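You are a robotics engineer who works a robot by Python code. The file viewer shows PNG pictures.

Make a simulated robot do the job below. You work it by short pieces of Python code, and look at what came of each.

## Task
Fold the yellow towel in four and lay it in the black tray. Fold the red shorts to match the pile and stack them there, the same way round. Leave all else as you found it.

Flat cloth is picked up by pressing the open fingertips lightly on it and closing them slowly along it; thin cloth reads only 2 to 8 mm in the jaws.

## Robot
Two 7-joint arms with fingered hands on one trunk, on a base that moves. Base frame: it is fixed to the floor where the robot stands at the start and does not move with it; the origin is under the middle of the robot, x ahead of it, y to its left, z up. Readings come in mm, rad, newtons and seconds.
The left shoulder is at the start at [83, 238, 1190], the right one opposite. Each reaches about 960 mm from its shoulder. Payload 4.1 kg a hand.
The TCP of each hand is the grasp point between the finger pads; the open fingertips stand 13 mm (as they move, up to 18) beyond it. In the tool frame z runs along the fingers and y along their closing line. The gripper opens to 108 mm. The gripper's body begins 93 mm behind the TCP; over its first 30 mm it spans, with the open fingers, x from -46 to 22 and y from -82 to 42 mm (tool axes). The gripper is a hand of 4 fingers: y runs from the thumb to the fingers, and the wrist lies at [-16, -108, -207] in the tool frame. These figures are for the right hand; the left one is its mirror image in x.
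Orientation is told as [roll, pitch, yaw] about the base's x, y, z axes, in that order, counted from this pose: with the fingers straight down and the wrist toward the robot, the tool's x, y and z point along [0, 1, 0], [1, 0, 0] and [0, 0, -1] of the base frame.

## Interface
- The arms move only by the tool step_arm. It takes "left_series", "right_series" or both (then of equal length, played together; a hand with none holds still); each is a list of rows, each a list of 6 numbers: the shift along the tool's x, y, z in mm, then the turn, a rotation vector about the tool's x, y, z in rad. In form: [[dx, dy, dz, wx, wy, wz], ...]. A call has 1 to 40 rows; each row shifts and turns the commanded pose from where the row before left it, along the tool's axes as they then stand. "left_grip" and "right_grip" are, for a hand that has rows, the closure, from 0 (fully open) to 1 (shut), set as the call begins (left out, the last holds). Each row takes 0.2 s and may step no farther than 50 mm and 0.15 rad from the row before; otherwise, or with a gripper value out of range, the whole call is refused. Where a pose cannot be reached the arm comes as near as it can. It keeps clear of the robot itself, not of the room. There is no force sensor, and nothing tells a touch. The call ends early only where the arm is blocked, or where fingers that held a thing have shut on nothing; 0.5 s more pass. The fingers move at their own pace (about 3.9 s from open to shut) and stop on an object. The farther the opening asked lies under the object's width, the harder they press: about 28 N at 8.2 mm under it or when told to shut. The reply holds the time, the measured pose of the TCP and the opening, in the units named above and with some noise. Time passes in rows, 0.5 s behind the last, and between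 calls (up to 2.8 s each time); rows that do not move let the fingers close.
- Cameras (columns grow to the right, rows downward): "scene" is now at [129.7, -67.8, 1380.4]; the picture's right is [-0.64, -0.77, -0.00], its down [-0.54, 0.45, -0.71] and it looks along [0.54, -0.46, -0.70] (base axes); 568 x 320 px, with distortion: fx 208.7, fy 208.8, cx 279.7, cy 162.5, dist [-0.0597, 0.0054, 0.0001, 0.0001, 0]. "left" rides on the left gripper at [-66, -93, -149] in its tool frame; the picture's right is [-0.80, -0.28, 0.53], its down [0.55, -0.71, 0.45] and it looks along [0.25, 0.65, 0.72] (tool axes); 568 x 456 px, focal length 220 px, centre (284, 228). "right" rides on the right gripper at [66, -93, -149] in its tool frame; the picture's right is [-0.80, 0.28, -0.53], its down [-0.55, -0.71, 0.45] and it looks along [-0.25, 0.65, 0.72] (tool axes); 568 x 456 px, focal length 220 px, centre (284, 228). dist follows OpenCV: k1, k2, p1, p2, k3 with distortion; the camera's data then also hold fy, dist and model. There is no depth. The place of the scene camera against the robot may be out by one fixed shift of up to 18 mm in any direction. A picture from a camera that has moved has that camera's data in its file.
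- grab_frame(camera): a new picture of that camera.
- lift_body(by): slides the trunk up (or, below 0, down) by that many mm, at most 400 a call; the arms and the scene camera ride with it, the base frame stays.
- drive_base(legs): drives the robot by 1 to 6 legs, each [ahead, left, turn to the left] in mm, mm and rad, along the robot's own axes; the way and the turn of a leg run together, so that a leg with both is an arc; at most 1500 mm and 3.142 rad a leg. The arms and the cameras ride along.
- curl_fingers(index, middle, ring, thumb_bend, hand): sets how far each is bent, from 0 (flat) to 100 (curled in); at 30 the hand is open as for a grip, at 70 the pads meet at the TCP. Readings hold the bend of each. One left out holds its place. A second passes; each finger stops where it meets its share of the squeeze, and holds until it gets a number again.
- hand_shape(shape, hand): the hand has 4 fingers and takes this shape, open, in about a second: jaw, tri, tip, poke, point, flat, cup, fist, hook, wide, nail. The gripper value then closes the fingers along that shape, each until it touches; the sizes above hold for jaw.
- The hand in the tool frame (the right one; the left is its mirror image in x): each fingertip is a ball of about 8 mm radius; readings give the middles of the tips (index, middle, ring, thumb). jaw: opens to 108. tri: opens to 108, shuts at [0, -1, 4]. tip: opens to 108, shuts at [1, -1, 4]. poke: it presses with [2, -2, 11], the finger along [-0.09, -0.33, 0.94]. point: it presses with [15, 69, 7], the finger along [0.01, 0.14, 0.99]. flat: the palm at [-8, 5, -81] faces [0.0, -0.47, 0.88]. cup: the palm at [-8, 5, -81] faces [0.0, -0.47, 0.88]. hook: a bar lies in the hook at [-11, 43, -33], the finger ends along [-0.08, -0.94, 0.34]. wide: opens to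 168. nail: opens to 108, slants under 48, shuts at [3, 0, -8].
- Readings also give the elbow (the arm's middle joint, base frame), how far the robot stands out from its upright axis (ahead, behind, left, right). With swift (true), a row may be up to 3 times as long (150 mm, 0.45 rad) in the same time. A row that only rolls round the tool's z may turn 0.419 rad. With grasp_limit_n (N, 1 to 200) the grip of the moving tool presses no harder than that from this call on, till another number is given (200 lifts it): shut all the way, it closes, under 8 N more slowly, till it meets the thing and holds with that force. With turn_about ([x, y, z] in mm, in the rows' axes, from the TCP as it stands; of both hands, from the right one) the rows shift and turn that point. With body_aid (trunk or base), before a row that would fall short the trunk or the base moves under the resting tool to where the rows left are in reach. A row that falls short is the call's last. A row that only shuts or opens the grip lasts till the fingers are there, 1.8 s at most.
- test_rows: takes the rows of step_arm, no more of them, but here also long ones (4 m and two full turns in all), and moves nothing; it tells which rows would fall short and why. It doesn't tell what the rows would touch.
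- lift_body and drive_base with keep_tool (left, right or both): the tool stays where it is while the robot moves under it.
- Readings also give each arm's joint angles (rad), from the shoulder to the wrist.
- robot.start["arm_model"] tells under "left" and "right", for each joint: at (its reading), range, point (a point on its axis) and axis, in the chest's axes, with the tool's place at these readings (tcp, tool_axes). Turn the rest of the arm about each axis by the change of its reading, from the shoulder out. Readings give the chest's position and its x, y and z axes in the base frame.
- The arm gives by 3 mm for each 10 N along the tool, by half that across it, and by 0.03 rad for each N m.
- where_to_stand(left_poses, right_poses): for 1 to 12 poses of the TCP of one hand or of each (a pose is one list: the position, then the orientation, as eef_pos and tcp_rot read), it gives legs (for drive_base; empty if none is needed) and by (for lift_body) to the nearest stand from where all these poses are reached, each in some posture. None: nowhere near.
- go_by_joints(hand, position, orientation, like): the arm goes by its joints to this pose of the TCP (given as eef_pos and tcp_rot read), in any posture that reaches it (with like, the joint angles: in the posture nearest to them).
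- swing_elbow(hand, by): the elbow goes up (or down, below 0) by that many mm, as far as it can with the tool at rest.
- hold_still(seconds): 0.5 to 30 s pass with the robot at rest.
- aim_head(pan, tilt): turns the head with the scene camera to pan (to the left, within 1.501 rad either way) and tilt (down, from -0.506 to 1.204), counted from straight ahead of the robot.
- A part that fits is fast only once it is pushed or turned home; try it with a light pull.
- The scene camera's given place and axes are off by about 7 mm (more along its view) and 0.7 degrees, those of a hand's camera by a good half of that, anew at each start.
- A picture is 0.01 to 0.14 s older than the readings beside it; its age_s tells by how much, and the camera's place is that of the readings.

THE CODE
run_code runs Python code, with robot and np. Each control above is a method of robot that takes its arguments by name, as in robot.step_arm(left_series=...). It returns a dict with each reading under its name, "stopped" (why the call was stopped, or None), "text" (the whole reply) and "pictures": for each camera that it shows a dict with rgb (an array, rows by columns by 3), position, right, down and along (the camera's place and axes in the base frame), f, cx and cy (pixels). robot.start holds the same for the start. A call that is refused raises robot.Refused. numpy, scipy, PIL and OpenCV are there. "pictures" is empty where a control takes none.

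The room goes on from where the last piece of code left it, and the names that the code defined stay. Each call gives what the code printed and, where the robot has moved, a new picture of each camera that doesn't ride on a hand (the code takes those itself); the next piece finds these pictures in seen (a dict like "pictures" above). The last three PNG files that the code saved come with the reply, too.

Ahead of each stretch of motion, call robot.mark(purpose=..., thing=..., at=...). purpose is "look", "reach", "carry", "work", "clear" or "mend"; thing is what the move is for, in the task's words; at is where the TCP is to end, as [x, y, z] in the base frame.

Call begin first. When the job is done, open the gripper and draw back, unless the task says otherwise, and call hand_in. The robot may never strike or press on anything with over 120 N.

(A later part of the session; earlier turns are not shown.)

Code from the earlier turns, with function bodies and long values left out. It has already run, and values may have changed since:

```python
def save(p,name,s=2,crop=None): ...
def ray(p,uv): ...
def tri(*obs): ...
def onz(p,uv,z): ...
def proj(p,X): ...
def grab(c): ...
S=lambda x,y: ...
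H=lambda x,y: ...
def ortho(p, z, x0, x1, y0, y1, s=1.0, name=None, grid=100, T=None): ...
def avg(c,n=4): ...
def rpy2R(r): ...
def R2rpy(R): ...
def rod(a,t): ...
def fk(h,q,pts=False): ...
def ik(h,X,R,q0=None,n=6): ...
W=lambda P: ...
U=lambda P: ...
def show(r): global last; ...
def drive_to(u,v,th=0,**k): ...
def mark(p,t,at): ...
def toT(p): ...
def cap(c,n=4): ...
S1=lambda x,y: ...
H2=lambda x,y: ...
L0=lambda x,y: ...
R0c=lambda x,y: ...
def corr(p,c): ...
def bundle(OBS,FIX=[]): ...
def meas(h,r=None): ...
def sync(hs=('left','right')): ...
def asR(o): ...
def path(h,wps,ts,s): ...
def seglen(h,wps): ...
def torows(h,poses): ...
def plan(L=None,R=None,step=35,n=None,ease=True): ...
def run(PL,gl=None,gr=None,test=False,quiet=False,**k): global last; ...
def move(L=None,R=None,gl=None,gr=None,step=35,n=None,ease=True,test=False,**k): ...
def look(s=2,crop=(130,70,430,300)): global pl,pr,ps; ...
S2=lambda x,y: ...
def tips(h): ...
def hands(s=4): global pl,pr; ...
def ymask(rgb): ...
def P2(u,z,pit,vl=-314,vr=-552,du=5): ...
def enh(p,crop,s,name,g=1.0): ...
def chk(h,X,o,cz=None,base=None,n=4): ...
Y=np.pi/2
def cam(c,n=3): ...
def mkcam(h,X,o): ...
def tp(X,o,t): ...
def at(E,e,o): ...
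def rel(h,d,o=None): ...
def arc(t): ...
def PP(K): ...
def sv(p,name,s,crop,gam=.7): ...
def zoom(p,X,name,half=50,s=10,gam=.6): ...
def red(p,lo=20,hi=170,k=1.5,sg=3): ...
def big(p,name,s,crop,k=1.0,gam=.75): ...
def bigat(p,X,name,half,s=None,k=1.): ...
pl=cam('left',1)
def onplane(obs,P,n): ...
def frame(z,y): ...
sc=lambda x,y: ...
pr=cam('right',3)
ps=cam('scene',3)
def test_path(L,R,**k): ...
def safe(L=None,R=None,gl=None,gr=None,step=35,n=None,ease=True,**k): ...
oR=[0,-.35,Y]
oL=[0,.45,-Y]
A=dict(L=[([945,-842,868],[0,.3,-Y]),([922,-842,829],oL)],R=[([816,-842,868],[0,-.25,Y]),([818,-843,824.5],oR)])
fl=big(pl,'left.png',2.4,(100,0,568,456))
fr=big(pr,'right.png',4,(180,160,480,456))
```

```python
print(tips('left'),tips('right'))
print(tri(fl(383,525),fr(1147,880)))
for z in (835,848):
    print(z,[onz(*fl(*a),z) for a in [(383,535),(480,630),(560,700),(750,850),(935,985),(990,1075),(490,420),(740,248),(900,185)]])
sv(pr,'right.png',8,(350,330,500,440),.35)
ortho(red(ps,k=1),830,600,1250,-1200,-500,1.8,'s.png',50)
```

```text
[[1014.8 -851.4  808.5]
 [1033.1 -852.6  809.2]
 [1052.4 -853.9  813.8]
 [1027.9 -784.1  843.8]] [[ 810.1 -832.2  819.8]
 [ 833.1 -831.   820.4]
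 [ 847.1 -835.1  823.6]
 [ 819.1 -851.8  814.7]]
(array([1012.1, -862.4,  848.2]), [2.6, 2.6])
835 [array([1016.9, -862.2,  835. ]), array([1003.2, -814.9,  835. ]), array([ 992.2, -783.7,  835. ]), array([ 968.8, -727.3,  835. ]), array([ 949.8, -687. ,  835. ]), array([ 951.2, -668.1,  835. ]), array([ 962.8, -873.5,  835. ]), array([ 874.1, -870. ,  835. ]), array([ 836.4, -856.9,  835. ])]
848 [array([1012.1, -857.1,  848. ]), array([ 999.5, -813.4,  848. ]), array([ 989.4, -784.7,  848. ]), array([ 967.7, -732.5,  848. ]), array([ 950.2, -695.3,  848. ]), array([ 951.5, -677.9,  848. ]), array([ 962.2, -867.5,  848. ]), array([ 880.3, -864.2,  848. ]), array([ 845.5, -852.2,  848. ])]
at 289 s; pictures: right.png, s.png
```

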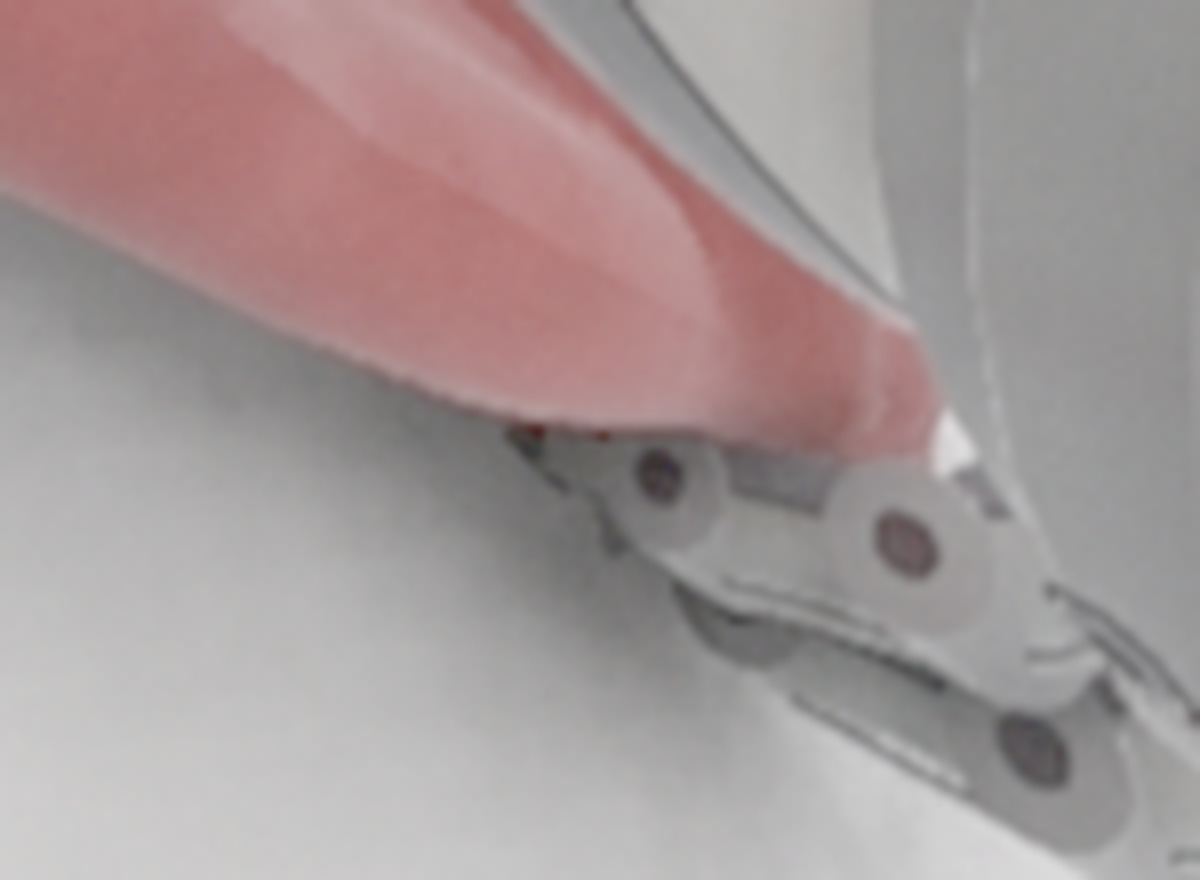

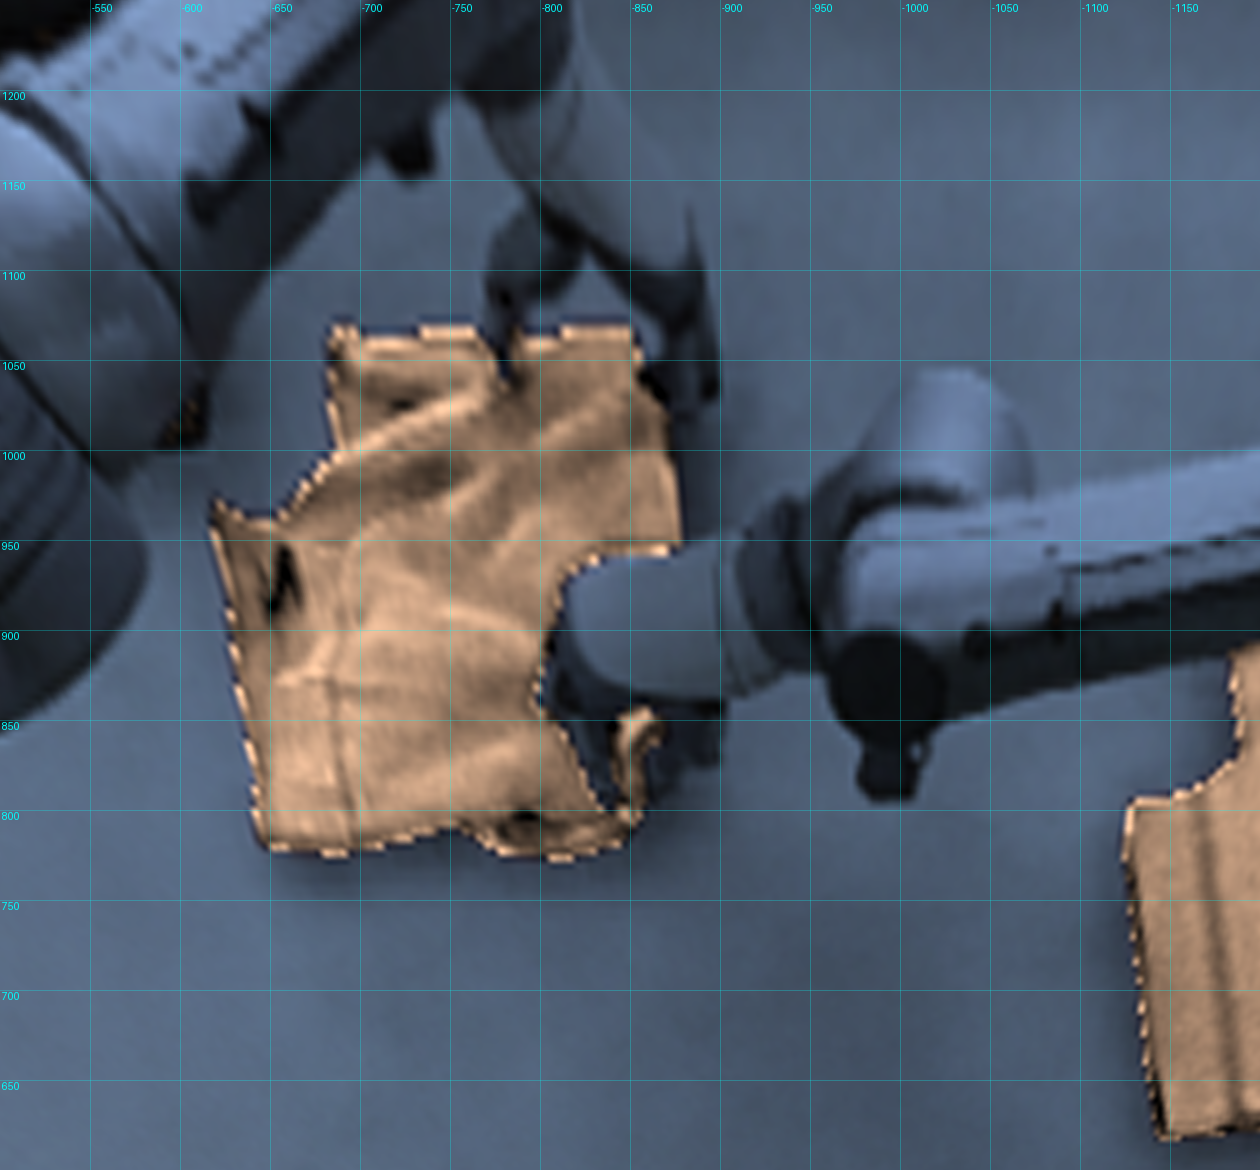

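```python
mark('reach','red shorts',[1020,-825,819])
safe(L=[([1020,-825,818.5],[0,.4,-Y])],n=11,ease=False,gl=1)
mark('carry','red shorts',[680,-1375,850])
safe(L=[([1020,-828,895],[0,.25,-Y])],R=[([818,-838,897],[0,-.25,Y])],step=20)
look()
fl=big(pl,'left.png',2.4,(100,0,568,456))
fr=big(pr,'right.png',4,(180,160,480,456))
```

```text
stopped None t 291.8 base [ 288.5 -975. ] 0.004 chest [ 293.2 -978.7 1286.5]
left [1020.7 -824.3  818. ] [-0.003  0.401 -1.576] w 0.0 bend [70.0, 71.0, 72.0, 70.0] q [ 1.04  0.36 -0.94  0.88  1.24 -1.31 -1.  ] elb [ 716.2 -693.1 1125. ]
right [ 819.3 -837.7  823.8] [-0.005 -0.353  1.58 ] w 0.0 bend [69.0, 71.0, 71.0, 64.0] q [ 1.1   0.46 -1.61  1.62  1.47 -0.2  -0.4 ] elb [  718.  -1295.2  1140. ]
  err left [ 0.7  0.7 -0.5] [ 0.001  0.003 -0.005] w 0.0 [70.0, 71.0, 72.0, 70.0]
stopped None t 294.6 base [ 288.5 -975. ] 0.006 chest [ 294.3 -977.9 1286.4]
left [1020.6 -827.5  893.9] [ 0.     0.248 -1.572] w 0.0 bend [70.0, 71.0, 72.0, 69.0] q [ 1.02  0.48 -0.81  1.11  1.34 -1.4  -0.94] elb [ 713.1 -644.1 1140. ]
right [ 818.6 -837.4  897.3] [-0.002 -0.251  1.572] w 0.0 bend [69.0, 71.0, 71.0, 64.0] q [ 1.17  0.52 -1.53  1.78  1.22 -0.41 -0.05] elb [  728.3 -1307.2  1174. ]
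  err left [ 0.6  0.5 -1.1] [-0.002  0.    -0.002] w 0.0 [70.0, 71.0, 72.0, 69.0]
  err right [0.6 0.6 0.3] [ 0.001 -0.002  0.001] w 0.0 [69.0, 71.0, 71.0, 64.0]
at 295 s; pictures: scene, s.png, left.png, right.png
```

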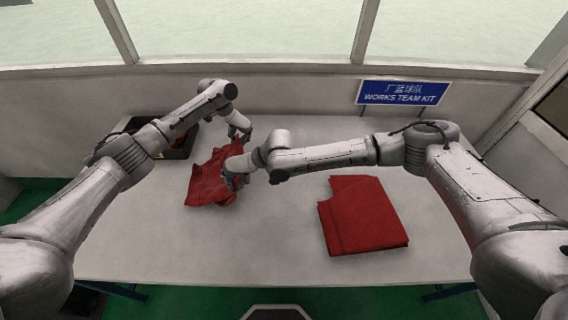

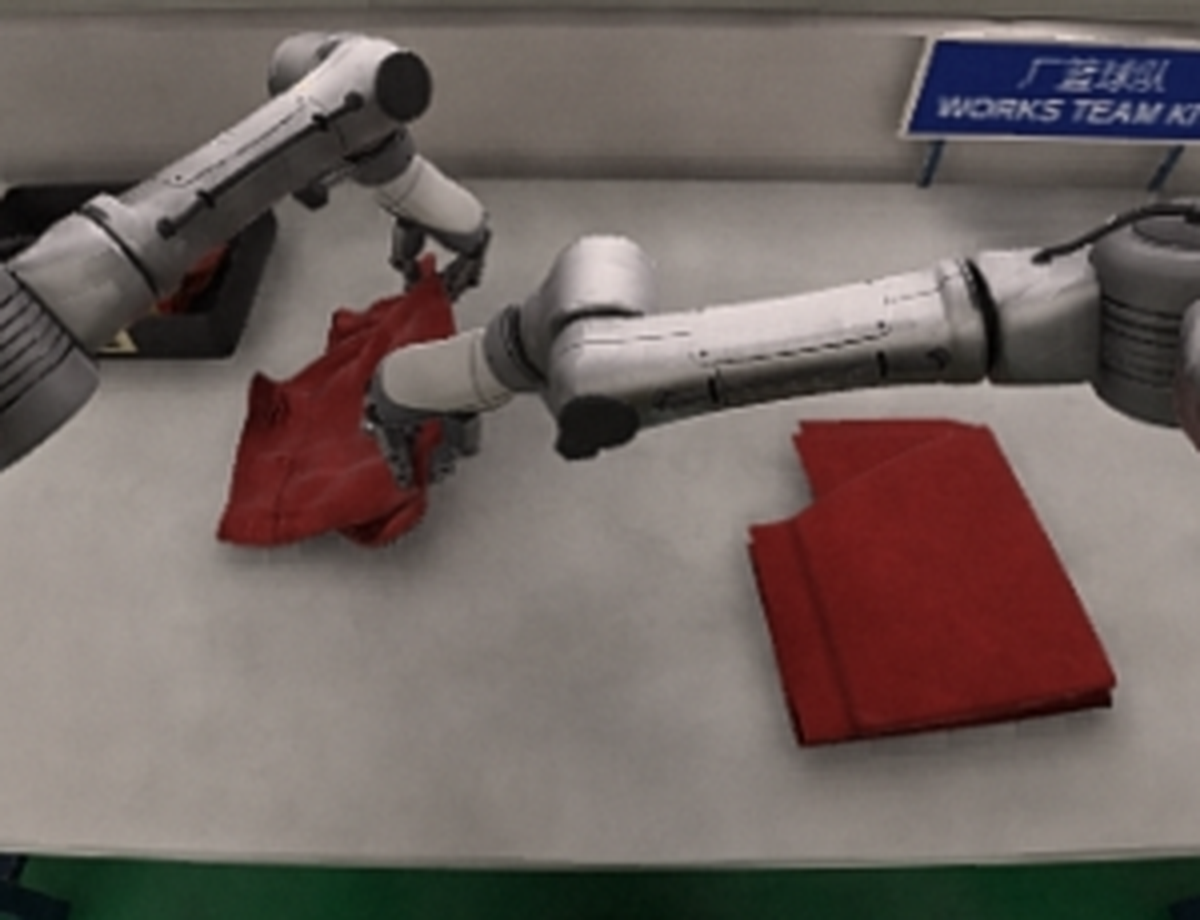

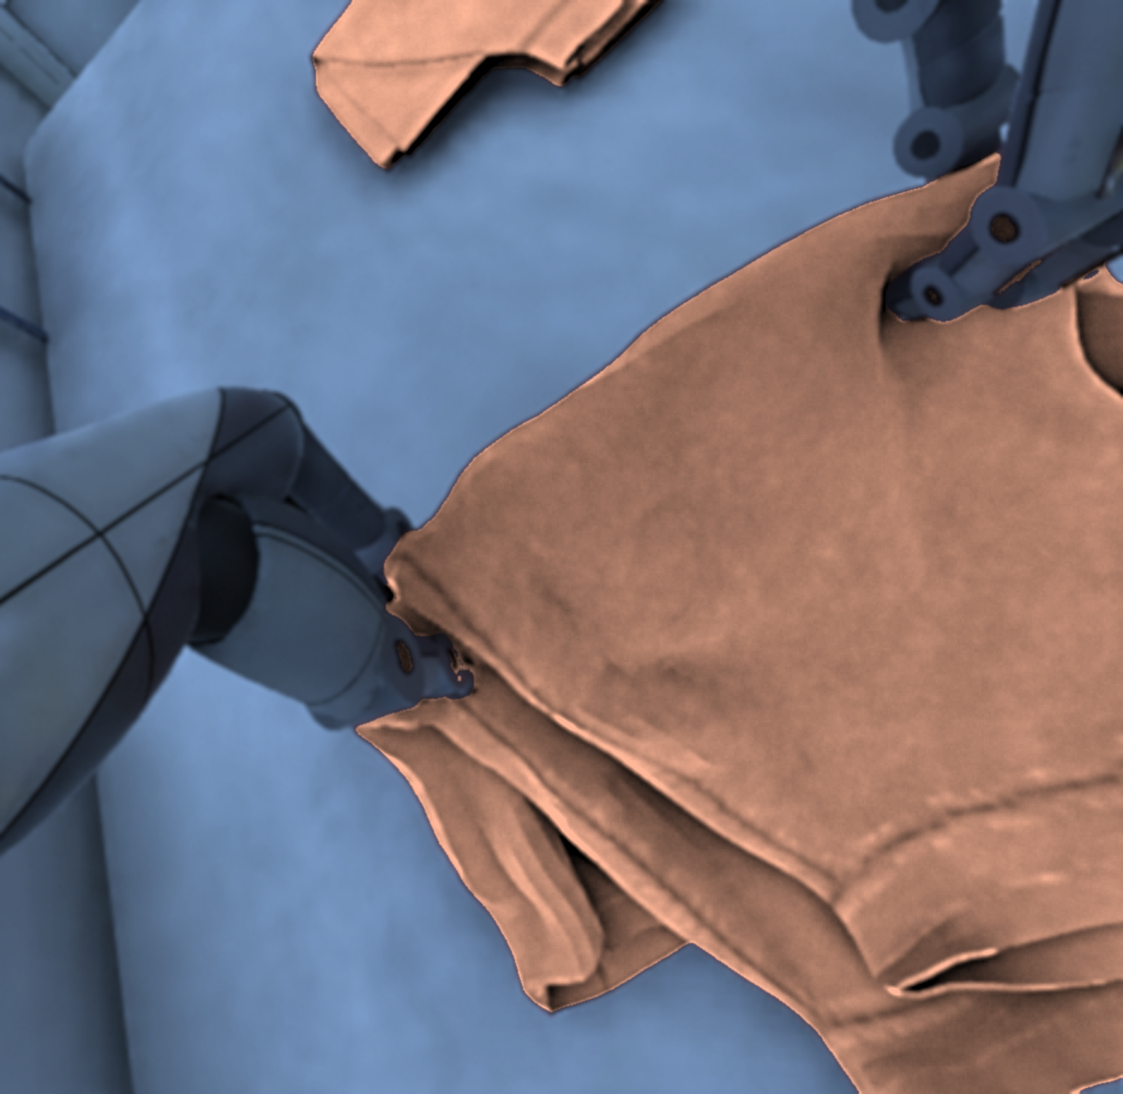

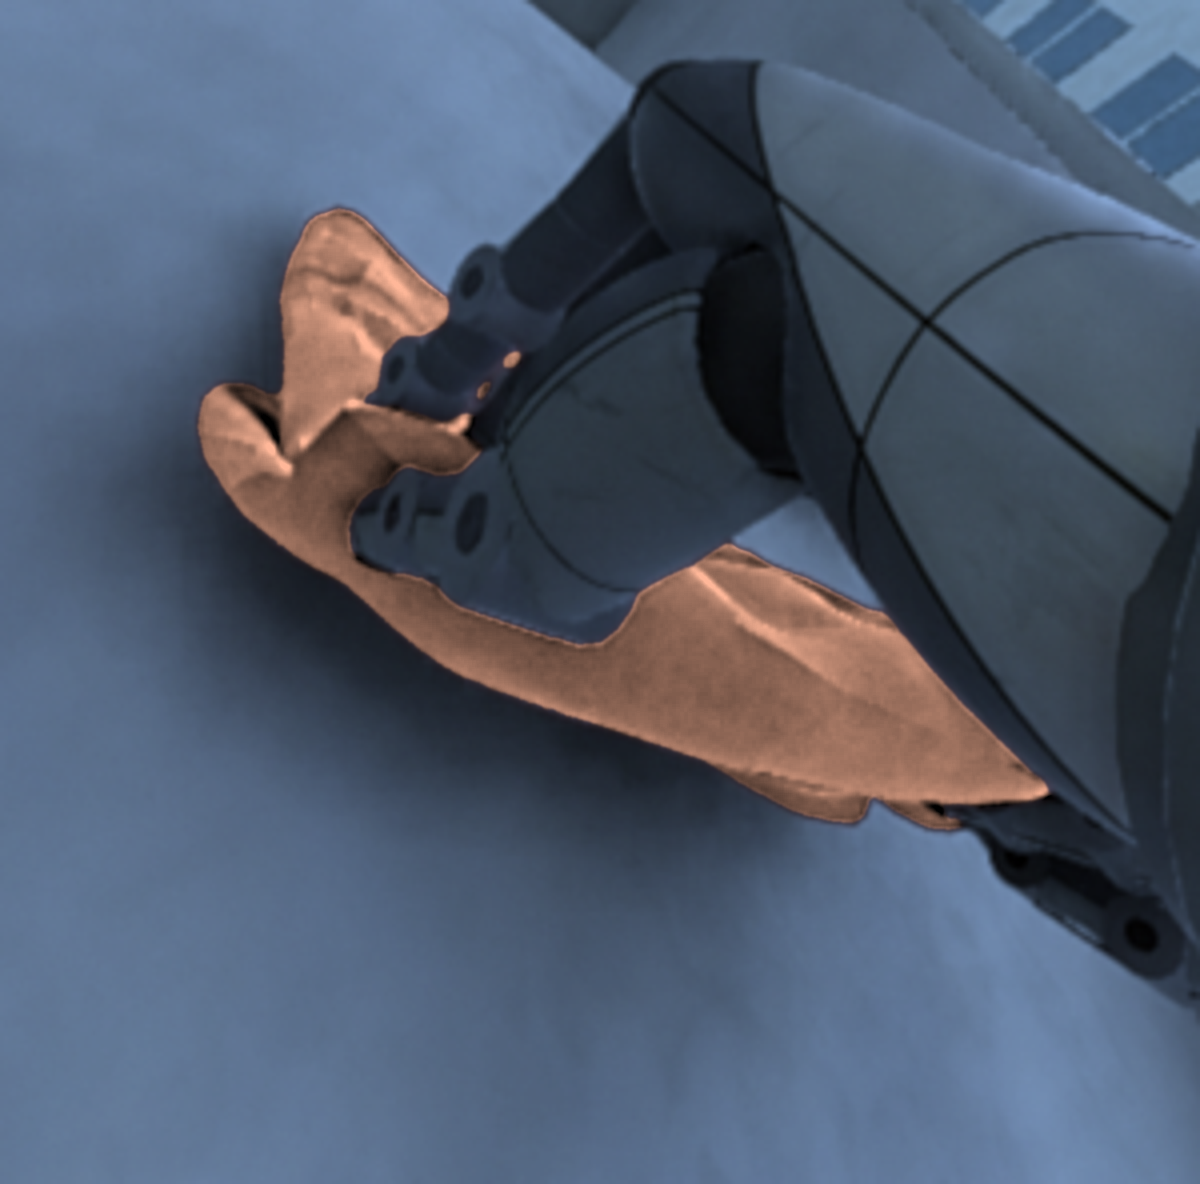

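```python
safe(L=[([1015,-830,985],[0,.1,-Y]),([975,-832,1055],[0,0,-Y+.03]),([875,-832,1072],[0,0,-Y+.06])],
     R=[([812,-842,987],[0,-.12,Y]),([772,-850,1057],[0,-.05,Y+.03]),([673,-857,1074],[0,-.05,Y+.06])],step=25)
look()
fl=big(pl,'left.png',2.4,(100,0,568,456))
fr=big(pr,'right.png',3.4,(130,150,480,456))
```

```text
stopped None t 298.6 base [ 288.5 -975. ] 0.006 chest [ 293.3 -977.3 1285.9]
left [ 875.1 -831.3 1071.4] [ 0.002 -0.002 -1.507] w 0.0 bend [69.0, 71.0, 72.0, 70.0] q [ 0.85  0.85 -0.53  1.98  1.58 -1.44 -0.42] elb [ 643.2 -504.7 1156. ]
right [ 673.1 -855.9 1073.7] [-0.004 -0.051  1.63 ] w 0.0 bend [69.0, 71.0, 72.0, 64.0] q [ 1.45  0.62 -1.41  2.36  1.1  -0.84  0.54] elb [  749.9 -1311.9  1294. ]
  err left [ 0.1  0.7 -0.6] [-0.002 -0.002  0.004] w 0.0 [69.0, 71.0, 72.0, 70.0]
  err right [ 0.1  1.1 -0.3] [ 0.001 -0.004 -0.001] w 0.0 [69.0, 71.0, 72.0, 64.0]
at 300 s; pictures: scene, s.png, left.png, right.png
```

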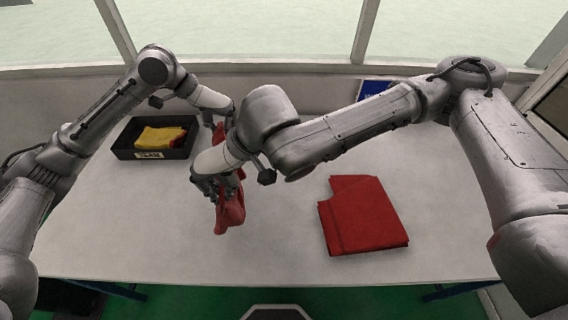

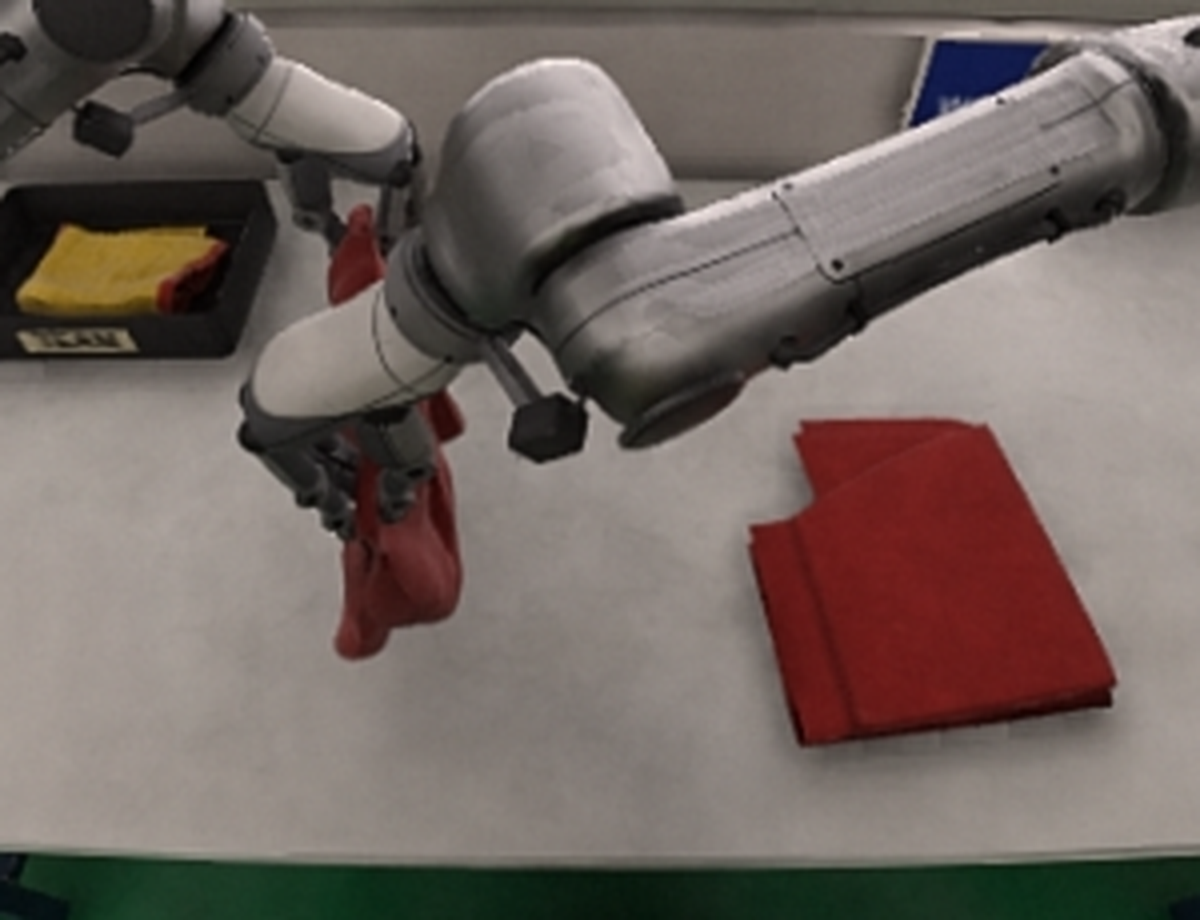

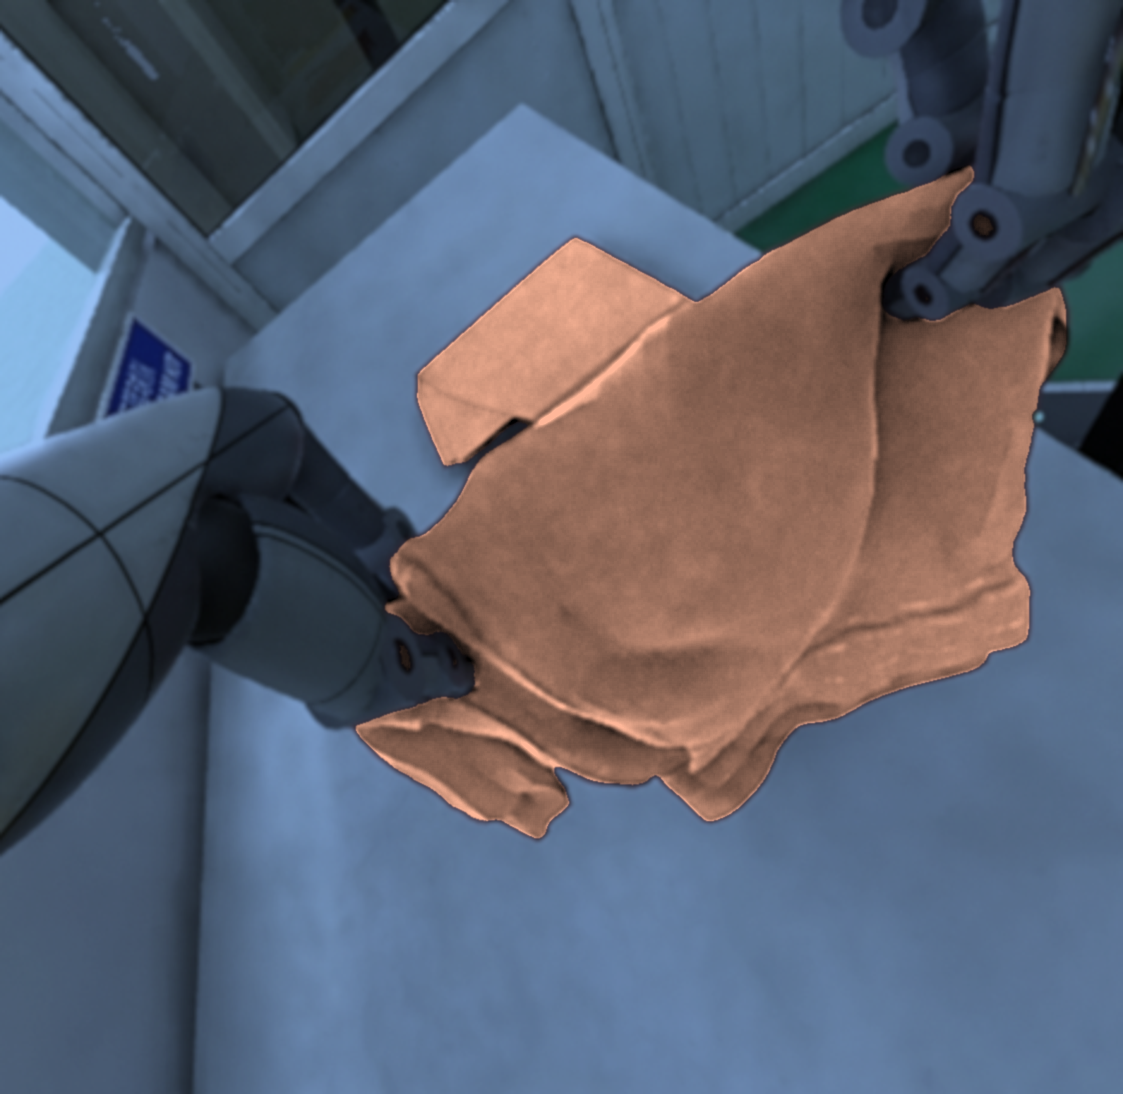

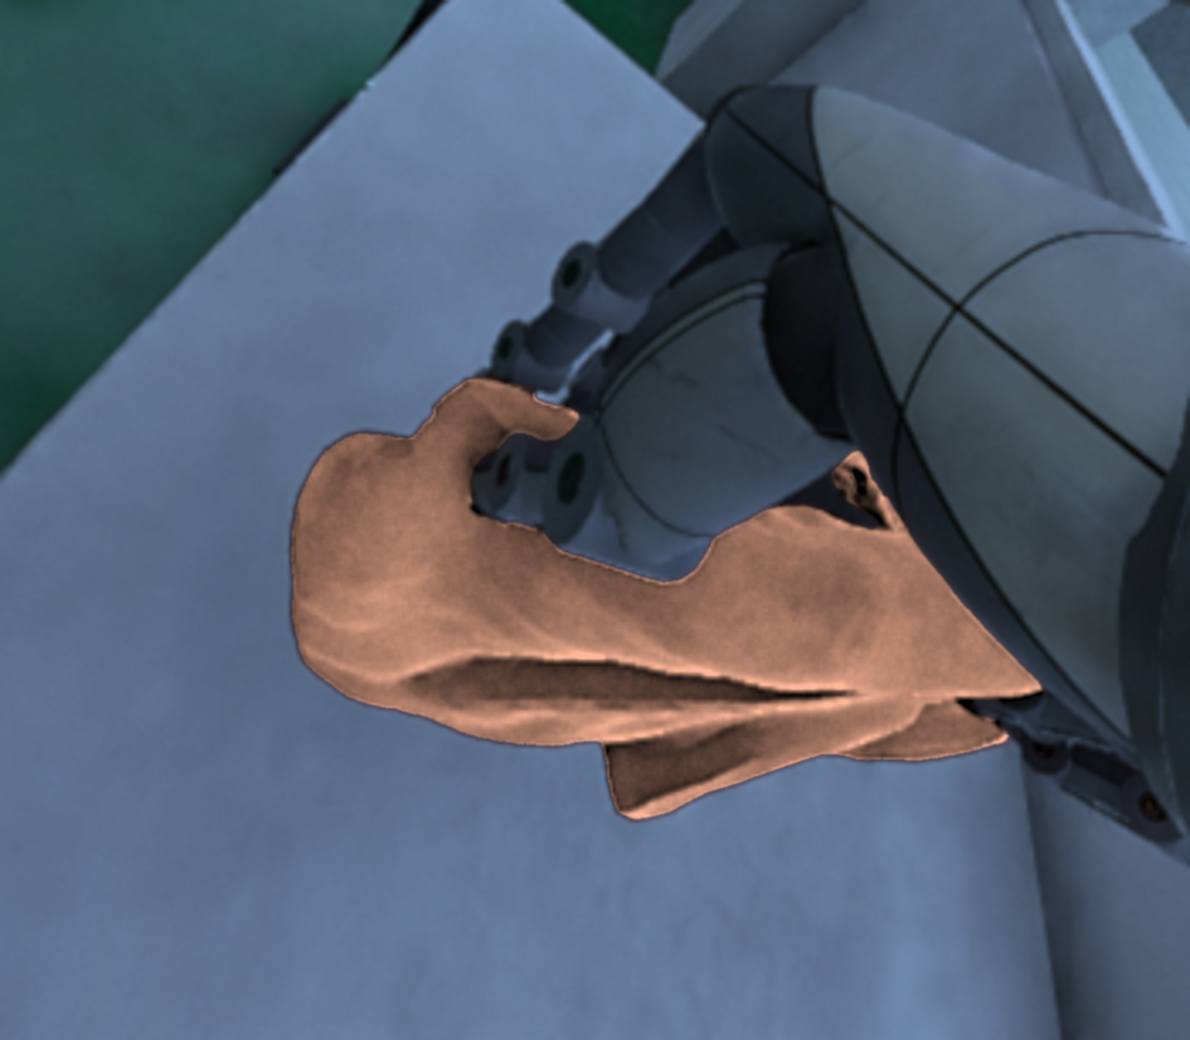

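```python
f2=big(ps,'s.png',9,(185,115,285,245))
print(tips('left'),tips('right'))
print('H-',tri(fr(630,815),(ps,(130+462/4,70+430/4))))
print('waist near',tri(fl(1028,640),(ps,(130+350/4,70+655/4))))
def onv(o,v):
    a,d=ray(*o);return (a+d*(v-a[1])/d[1]).round(1)
for z in (850,870,890,910,930):
    print(z,'W+',onz(*fl(710,820),z),'H+',onz(*fl(540,838),z),'W-',onz(*fl(695,770),z),'H-',onz(*fr(630,815),z),'I-',onz(*fr(300,650),z),onz(*fr(605,745),z))
HANG=(ps,pl,pr)
```

```text
[[ 866.5 -835.6 1066.4]
 [ 885.1 -833.2 1066.2]
 [ 902.2 -829.3 1071.4]
 [ 874.7 -818.5 1066.9]] [[ 664.  -852.9 1068.3]
 [ 686.6 -852.  1070.3]
 [ 700.8 -854.2 1073.8]
 [ 673.8 -872.  1069.4]]
H- (array([ 862.6, -876.3,  893.4]), [0.6, 0.6])
waist near (array([ 670.6, -803.9,  866.1]), [4.5, 4.5])
850 W+ [ 842.7 -778.7  850. ] H+ [ 945.6 -802.2  850. ] W- [ 836.9 -805.   850. ] H- [ 896.9 -864.6  850. ] I- [ 700.5 -873.2  850. ] [ 873.1 -841.4  850. ]
870 W+ [ 840.5 -776.5  870. ] H+ [ 937.7 -798.7  870. ] W- [ 834.9 -801.3  870. ] H- [ 881.4 -870.   870. ] I- [ 695.6 -878.2  870. ] [ 858.9 -848.1  870. ]
890 W+ [ 838.2 -774.3  890. ] H+ [ 929.8 -795.2  890. ] W- [ 833.  -797.7  890. ] H- [ 866.  -875.5  890. ] I- [ 690.7 -883.2  890. ] [ 844.7 -854.8  890. ]
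910 W+ [ 835.9 -772.1  910. ] H+ [ 922.  -791.7  910. ] W- [ 831.  -794.1  910. ] H- [ 850.5 -881.   910. ] I- [ 685.7 -888.2  910. ] [ 830.6 -861.5  910. ]
930 W+ [ 833.6 -769.9  930. ] H+ [ 914.1 -788.3  930. ] W- [ 829.1 -790.4  930. ] H- [ 835.  -886.4  930. ] I- [ 680.8 -893.2  930. ] [ 816.4 -868.2  930. ]
at 300 s; pictures: s.png
```

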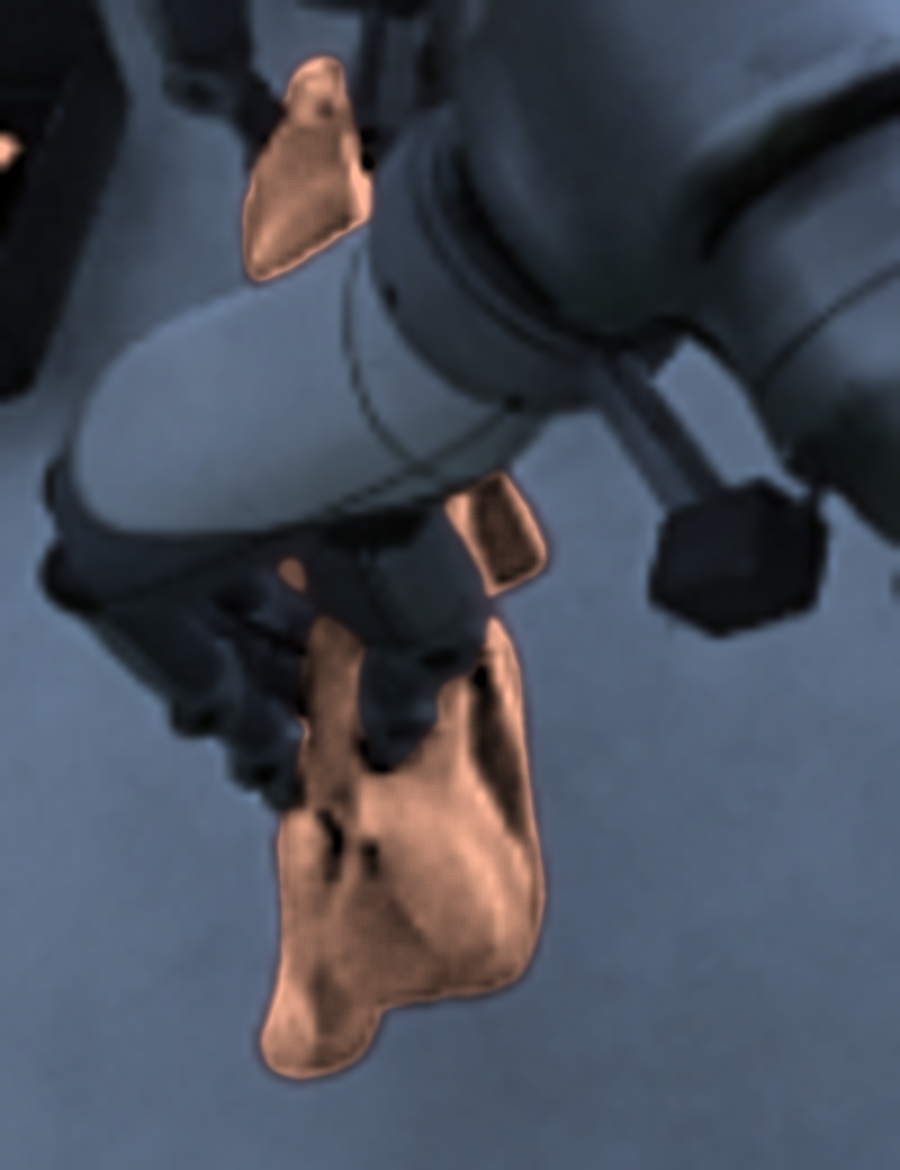

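```python
drive_to(275,-1190);sync()
look()
ortho(red(ps,k=1),822,500,1150,-1600,-900,1.8,'s.png',50)
fl=big(pl,'left.png',2.4,(100,0,568,456))
fr=big(pr,'right.png',2.4,(0,0,468,456))
def pair(u,v,z,a=.122,pl_=0,pr_=0,d=203.5):
    X=np.array([u,v,z],float);return (X+[d*np.cos(a),d*np.sin(a),-2],[0,pl_,-Y+a-.062]),(X,[0,pr_,Y+a-.062])
WP=[pair(664,-1135,1012,pl_=.05,pr_=-.1),pair(668,-1205,970,pl_=.15,pr_=-.2),pair(672,-1275,925,pl_=.25,pr_=-.3),pair(677,-1335,882,pl_=.35,pr_=-.4),pair(680,-1371,852,pl_=.45,pr_=-.45)]
test_path([w[0] for w in WP],[w[1] for w in WP],step=22)
```

```text
stopped None t 302.6 base [  273.8 -1194.4] -0.006 chest [  278.6 -1193.5  1285.9]
left [  861.6 -1050.9  1071.2] [ 0.002 -0.002 -1.512] w 0.0 bend [69.0, 71.0, 72.0, 70.0] q [ 0.85  0.84 -0.54  1.98  1.58 -1.44 -0.42] elb [ 632. -724. 1156.]
right [  658.8 -1074.7  1073.9] [-0.002 -0.051  1.626] w 0.0 bend [69.0, 71.0, 72.0, 64.0] q [ 1.45  0.63 -1.41  2.36  1.1  -0.84  0.53] elb [  733.8 -1531.8  1294. ]
every row is in reach
left fingertips at the last pose, as now bent (base frame): [[728.0, -1431.0, 843.0], [747.0, -1431.0, 844.0], [764.0, -1432.0, 850.0], [738.0, -1418.0, 851.0]]
right fingertips at the last pose, as now bent (base frame): [[525.0, -1429.0, 849.0], [548.0, -1430.0, 850.0], [562.0, -1435.0, 852.0], [533.0, -1448.0, 842.0]]
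at 306 s; pictures: scene, s.png, left.png, right.png
```

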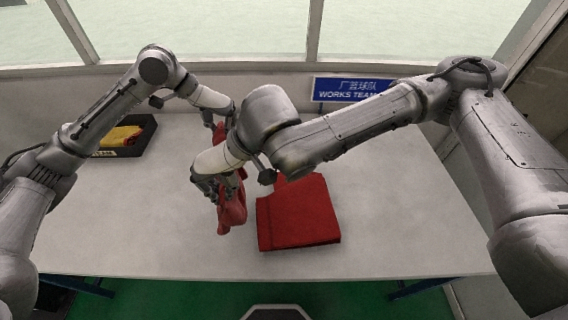

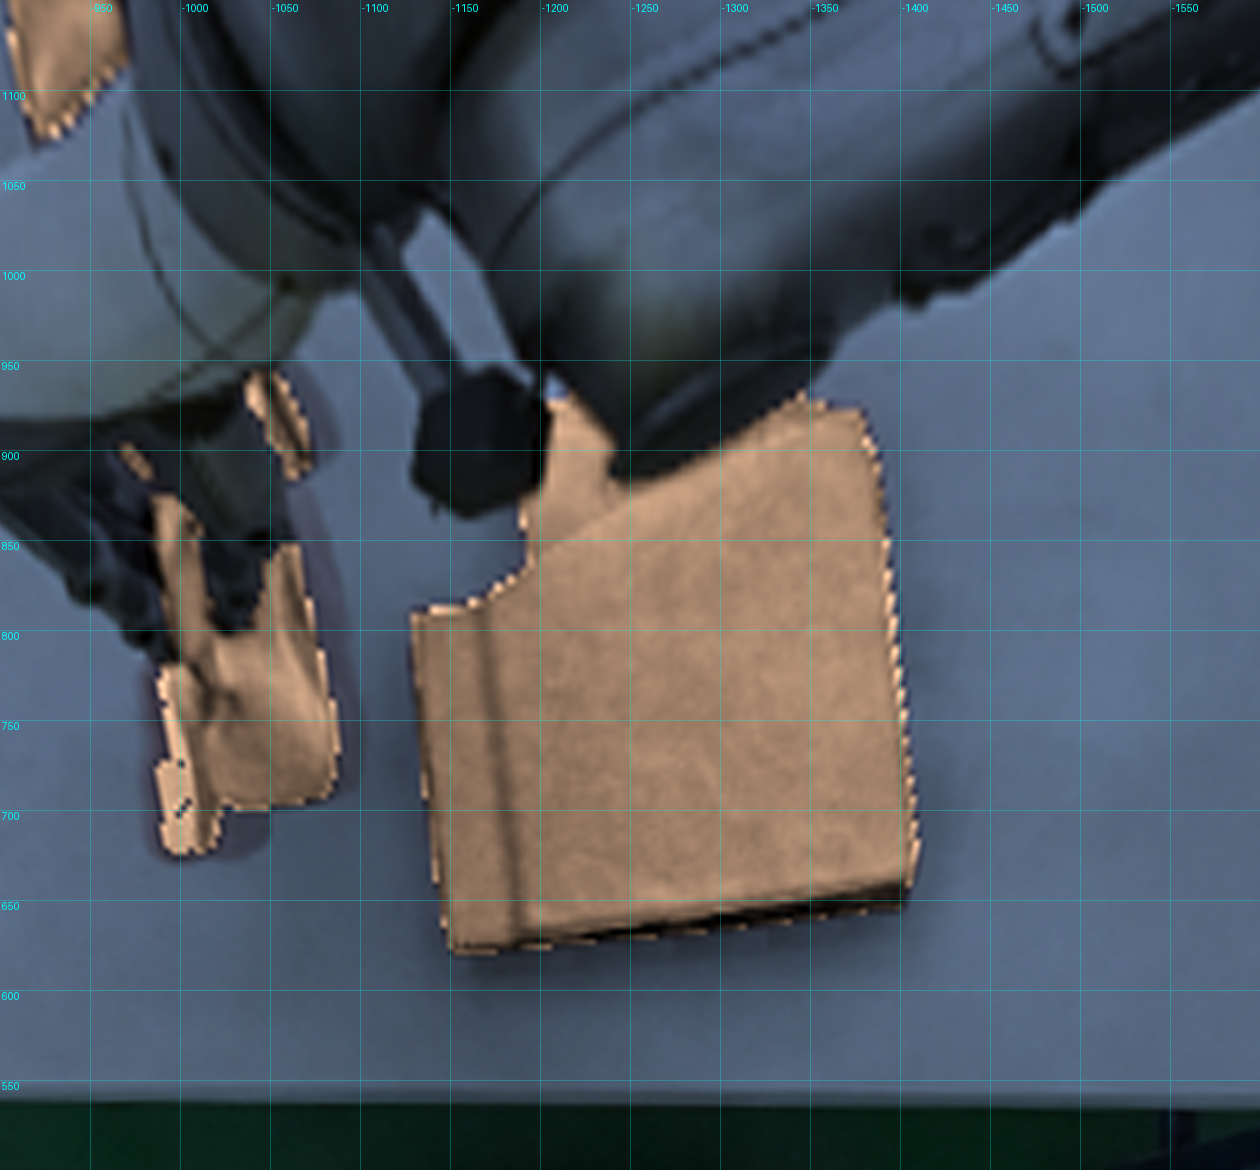

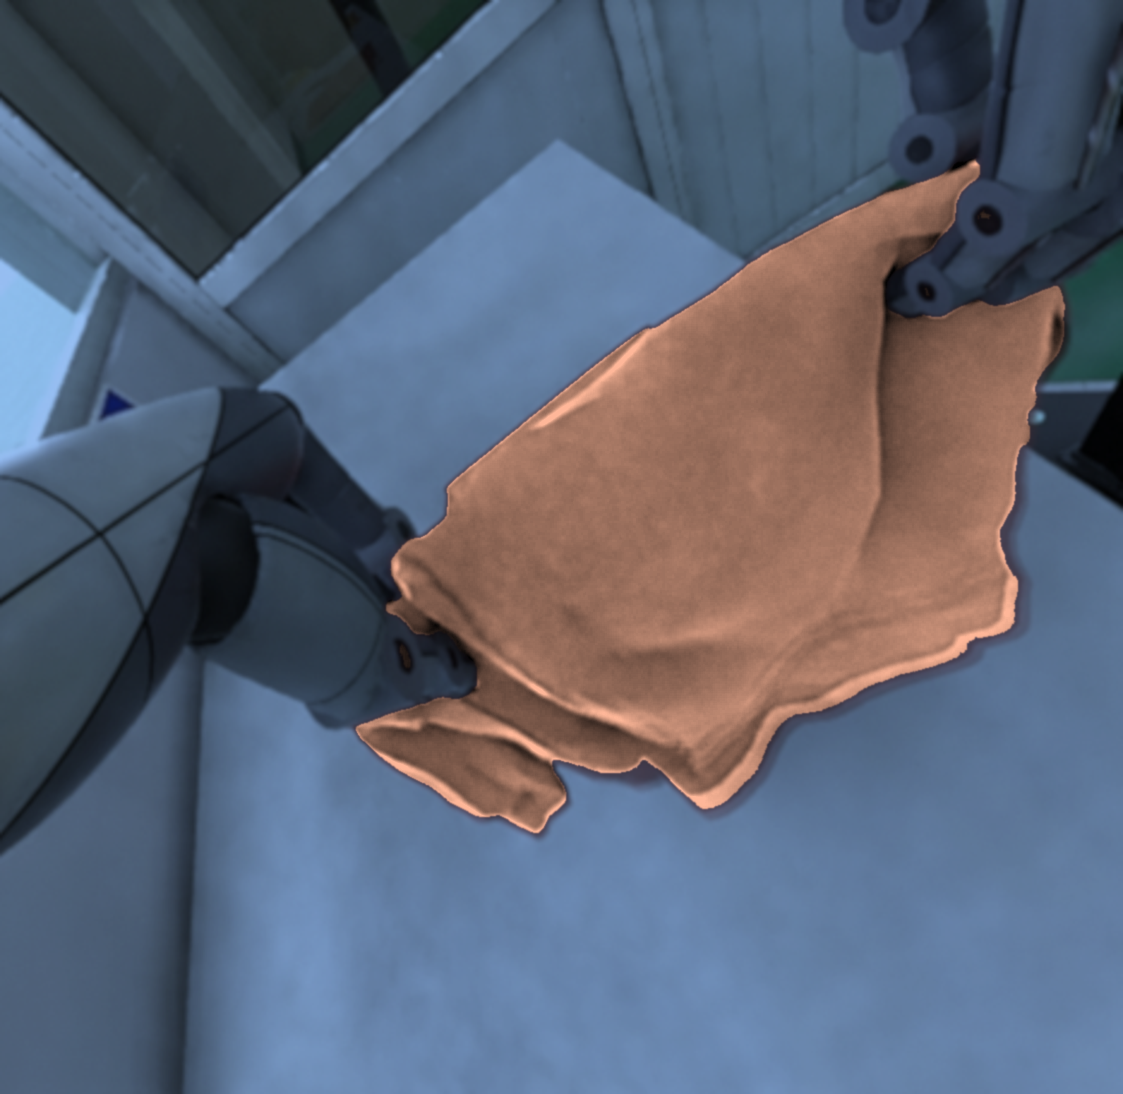

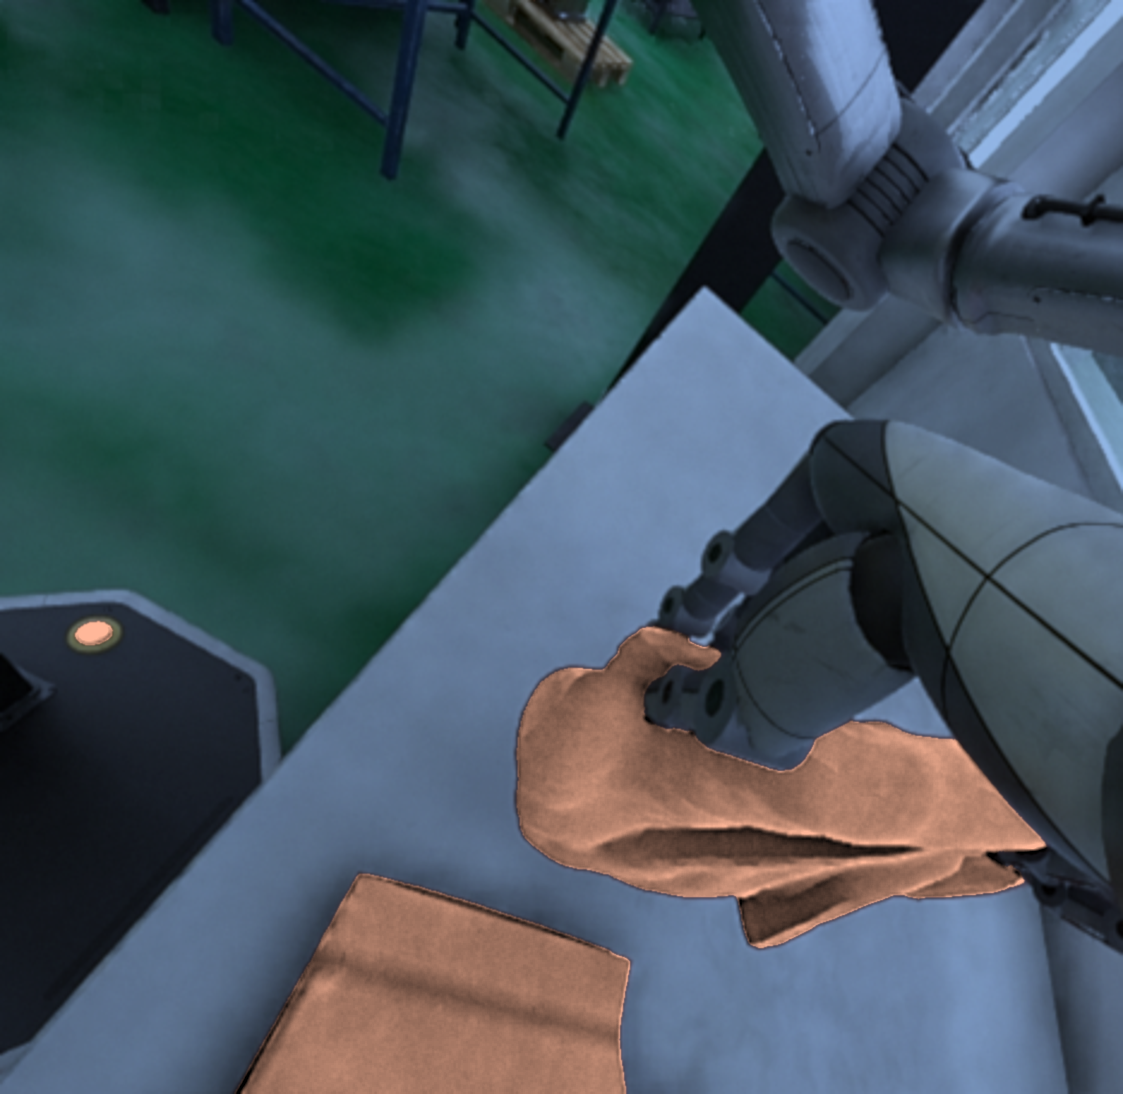

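```python
WP=[pair(664,-1092,1025,pl_=.05,pr_=-.1),pair(664,-1122,988,pl_=.1,pr_=-.15),pair(656,-1195,958,pl_=.2,pr_=-.25),pair(657,-1262,925,pl_=.28,pr_=-.32)]
safe([w[0] for w in WP],[w[1] for w in WP],step=18)
look()
fl=big(pl,'left.png',2.4,(100,0,568,456))
fr=big(pr,'right.png',2.4,(0,0,468,456))
```

```text
stopped None t 310.7 base [  273.9 -1194.2] -0.006 chest [  278.3 -1196.   1285.9]
left [  858.8 -1236.6   922. ] [ 0.002  0.281 -1.51 ] w 0.0 bend [70.0, 71.0, 72.0, 70.0] q [ 0.97  0.37 -0.99  1.68  1.11 -1.43 -0.22] elb [ 689.5 -899.  1103. ]
right [  657.4 -1263.9   925.5] [ 0.002 -0.318  1.628] w 0.0 bend [69.0, 71.0, 72.0, 64.0] q [ 1.06  1.14 -1.73  2.39  1.   -0.2  -0.08] elb [  600.4 -1726.8  1242. ]
  err left [-0.2  0.7 -1. ] [ 0.001 -0.002  0.001] w 0.0 [70.0, 71.0, 72.0, 70.0]
  err right [ 0.4 -1.9  0.5] [-0.002  0.002 -0.002] w 0.0 [69.0, 71.0, 72.0, 64.0]
at 311 s; pictures: scene, s.png, left.png, right.png
```

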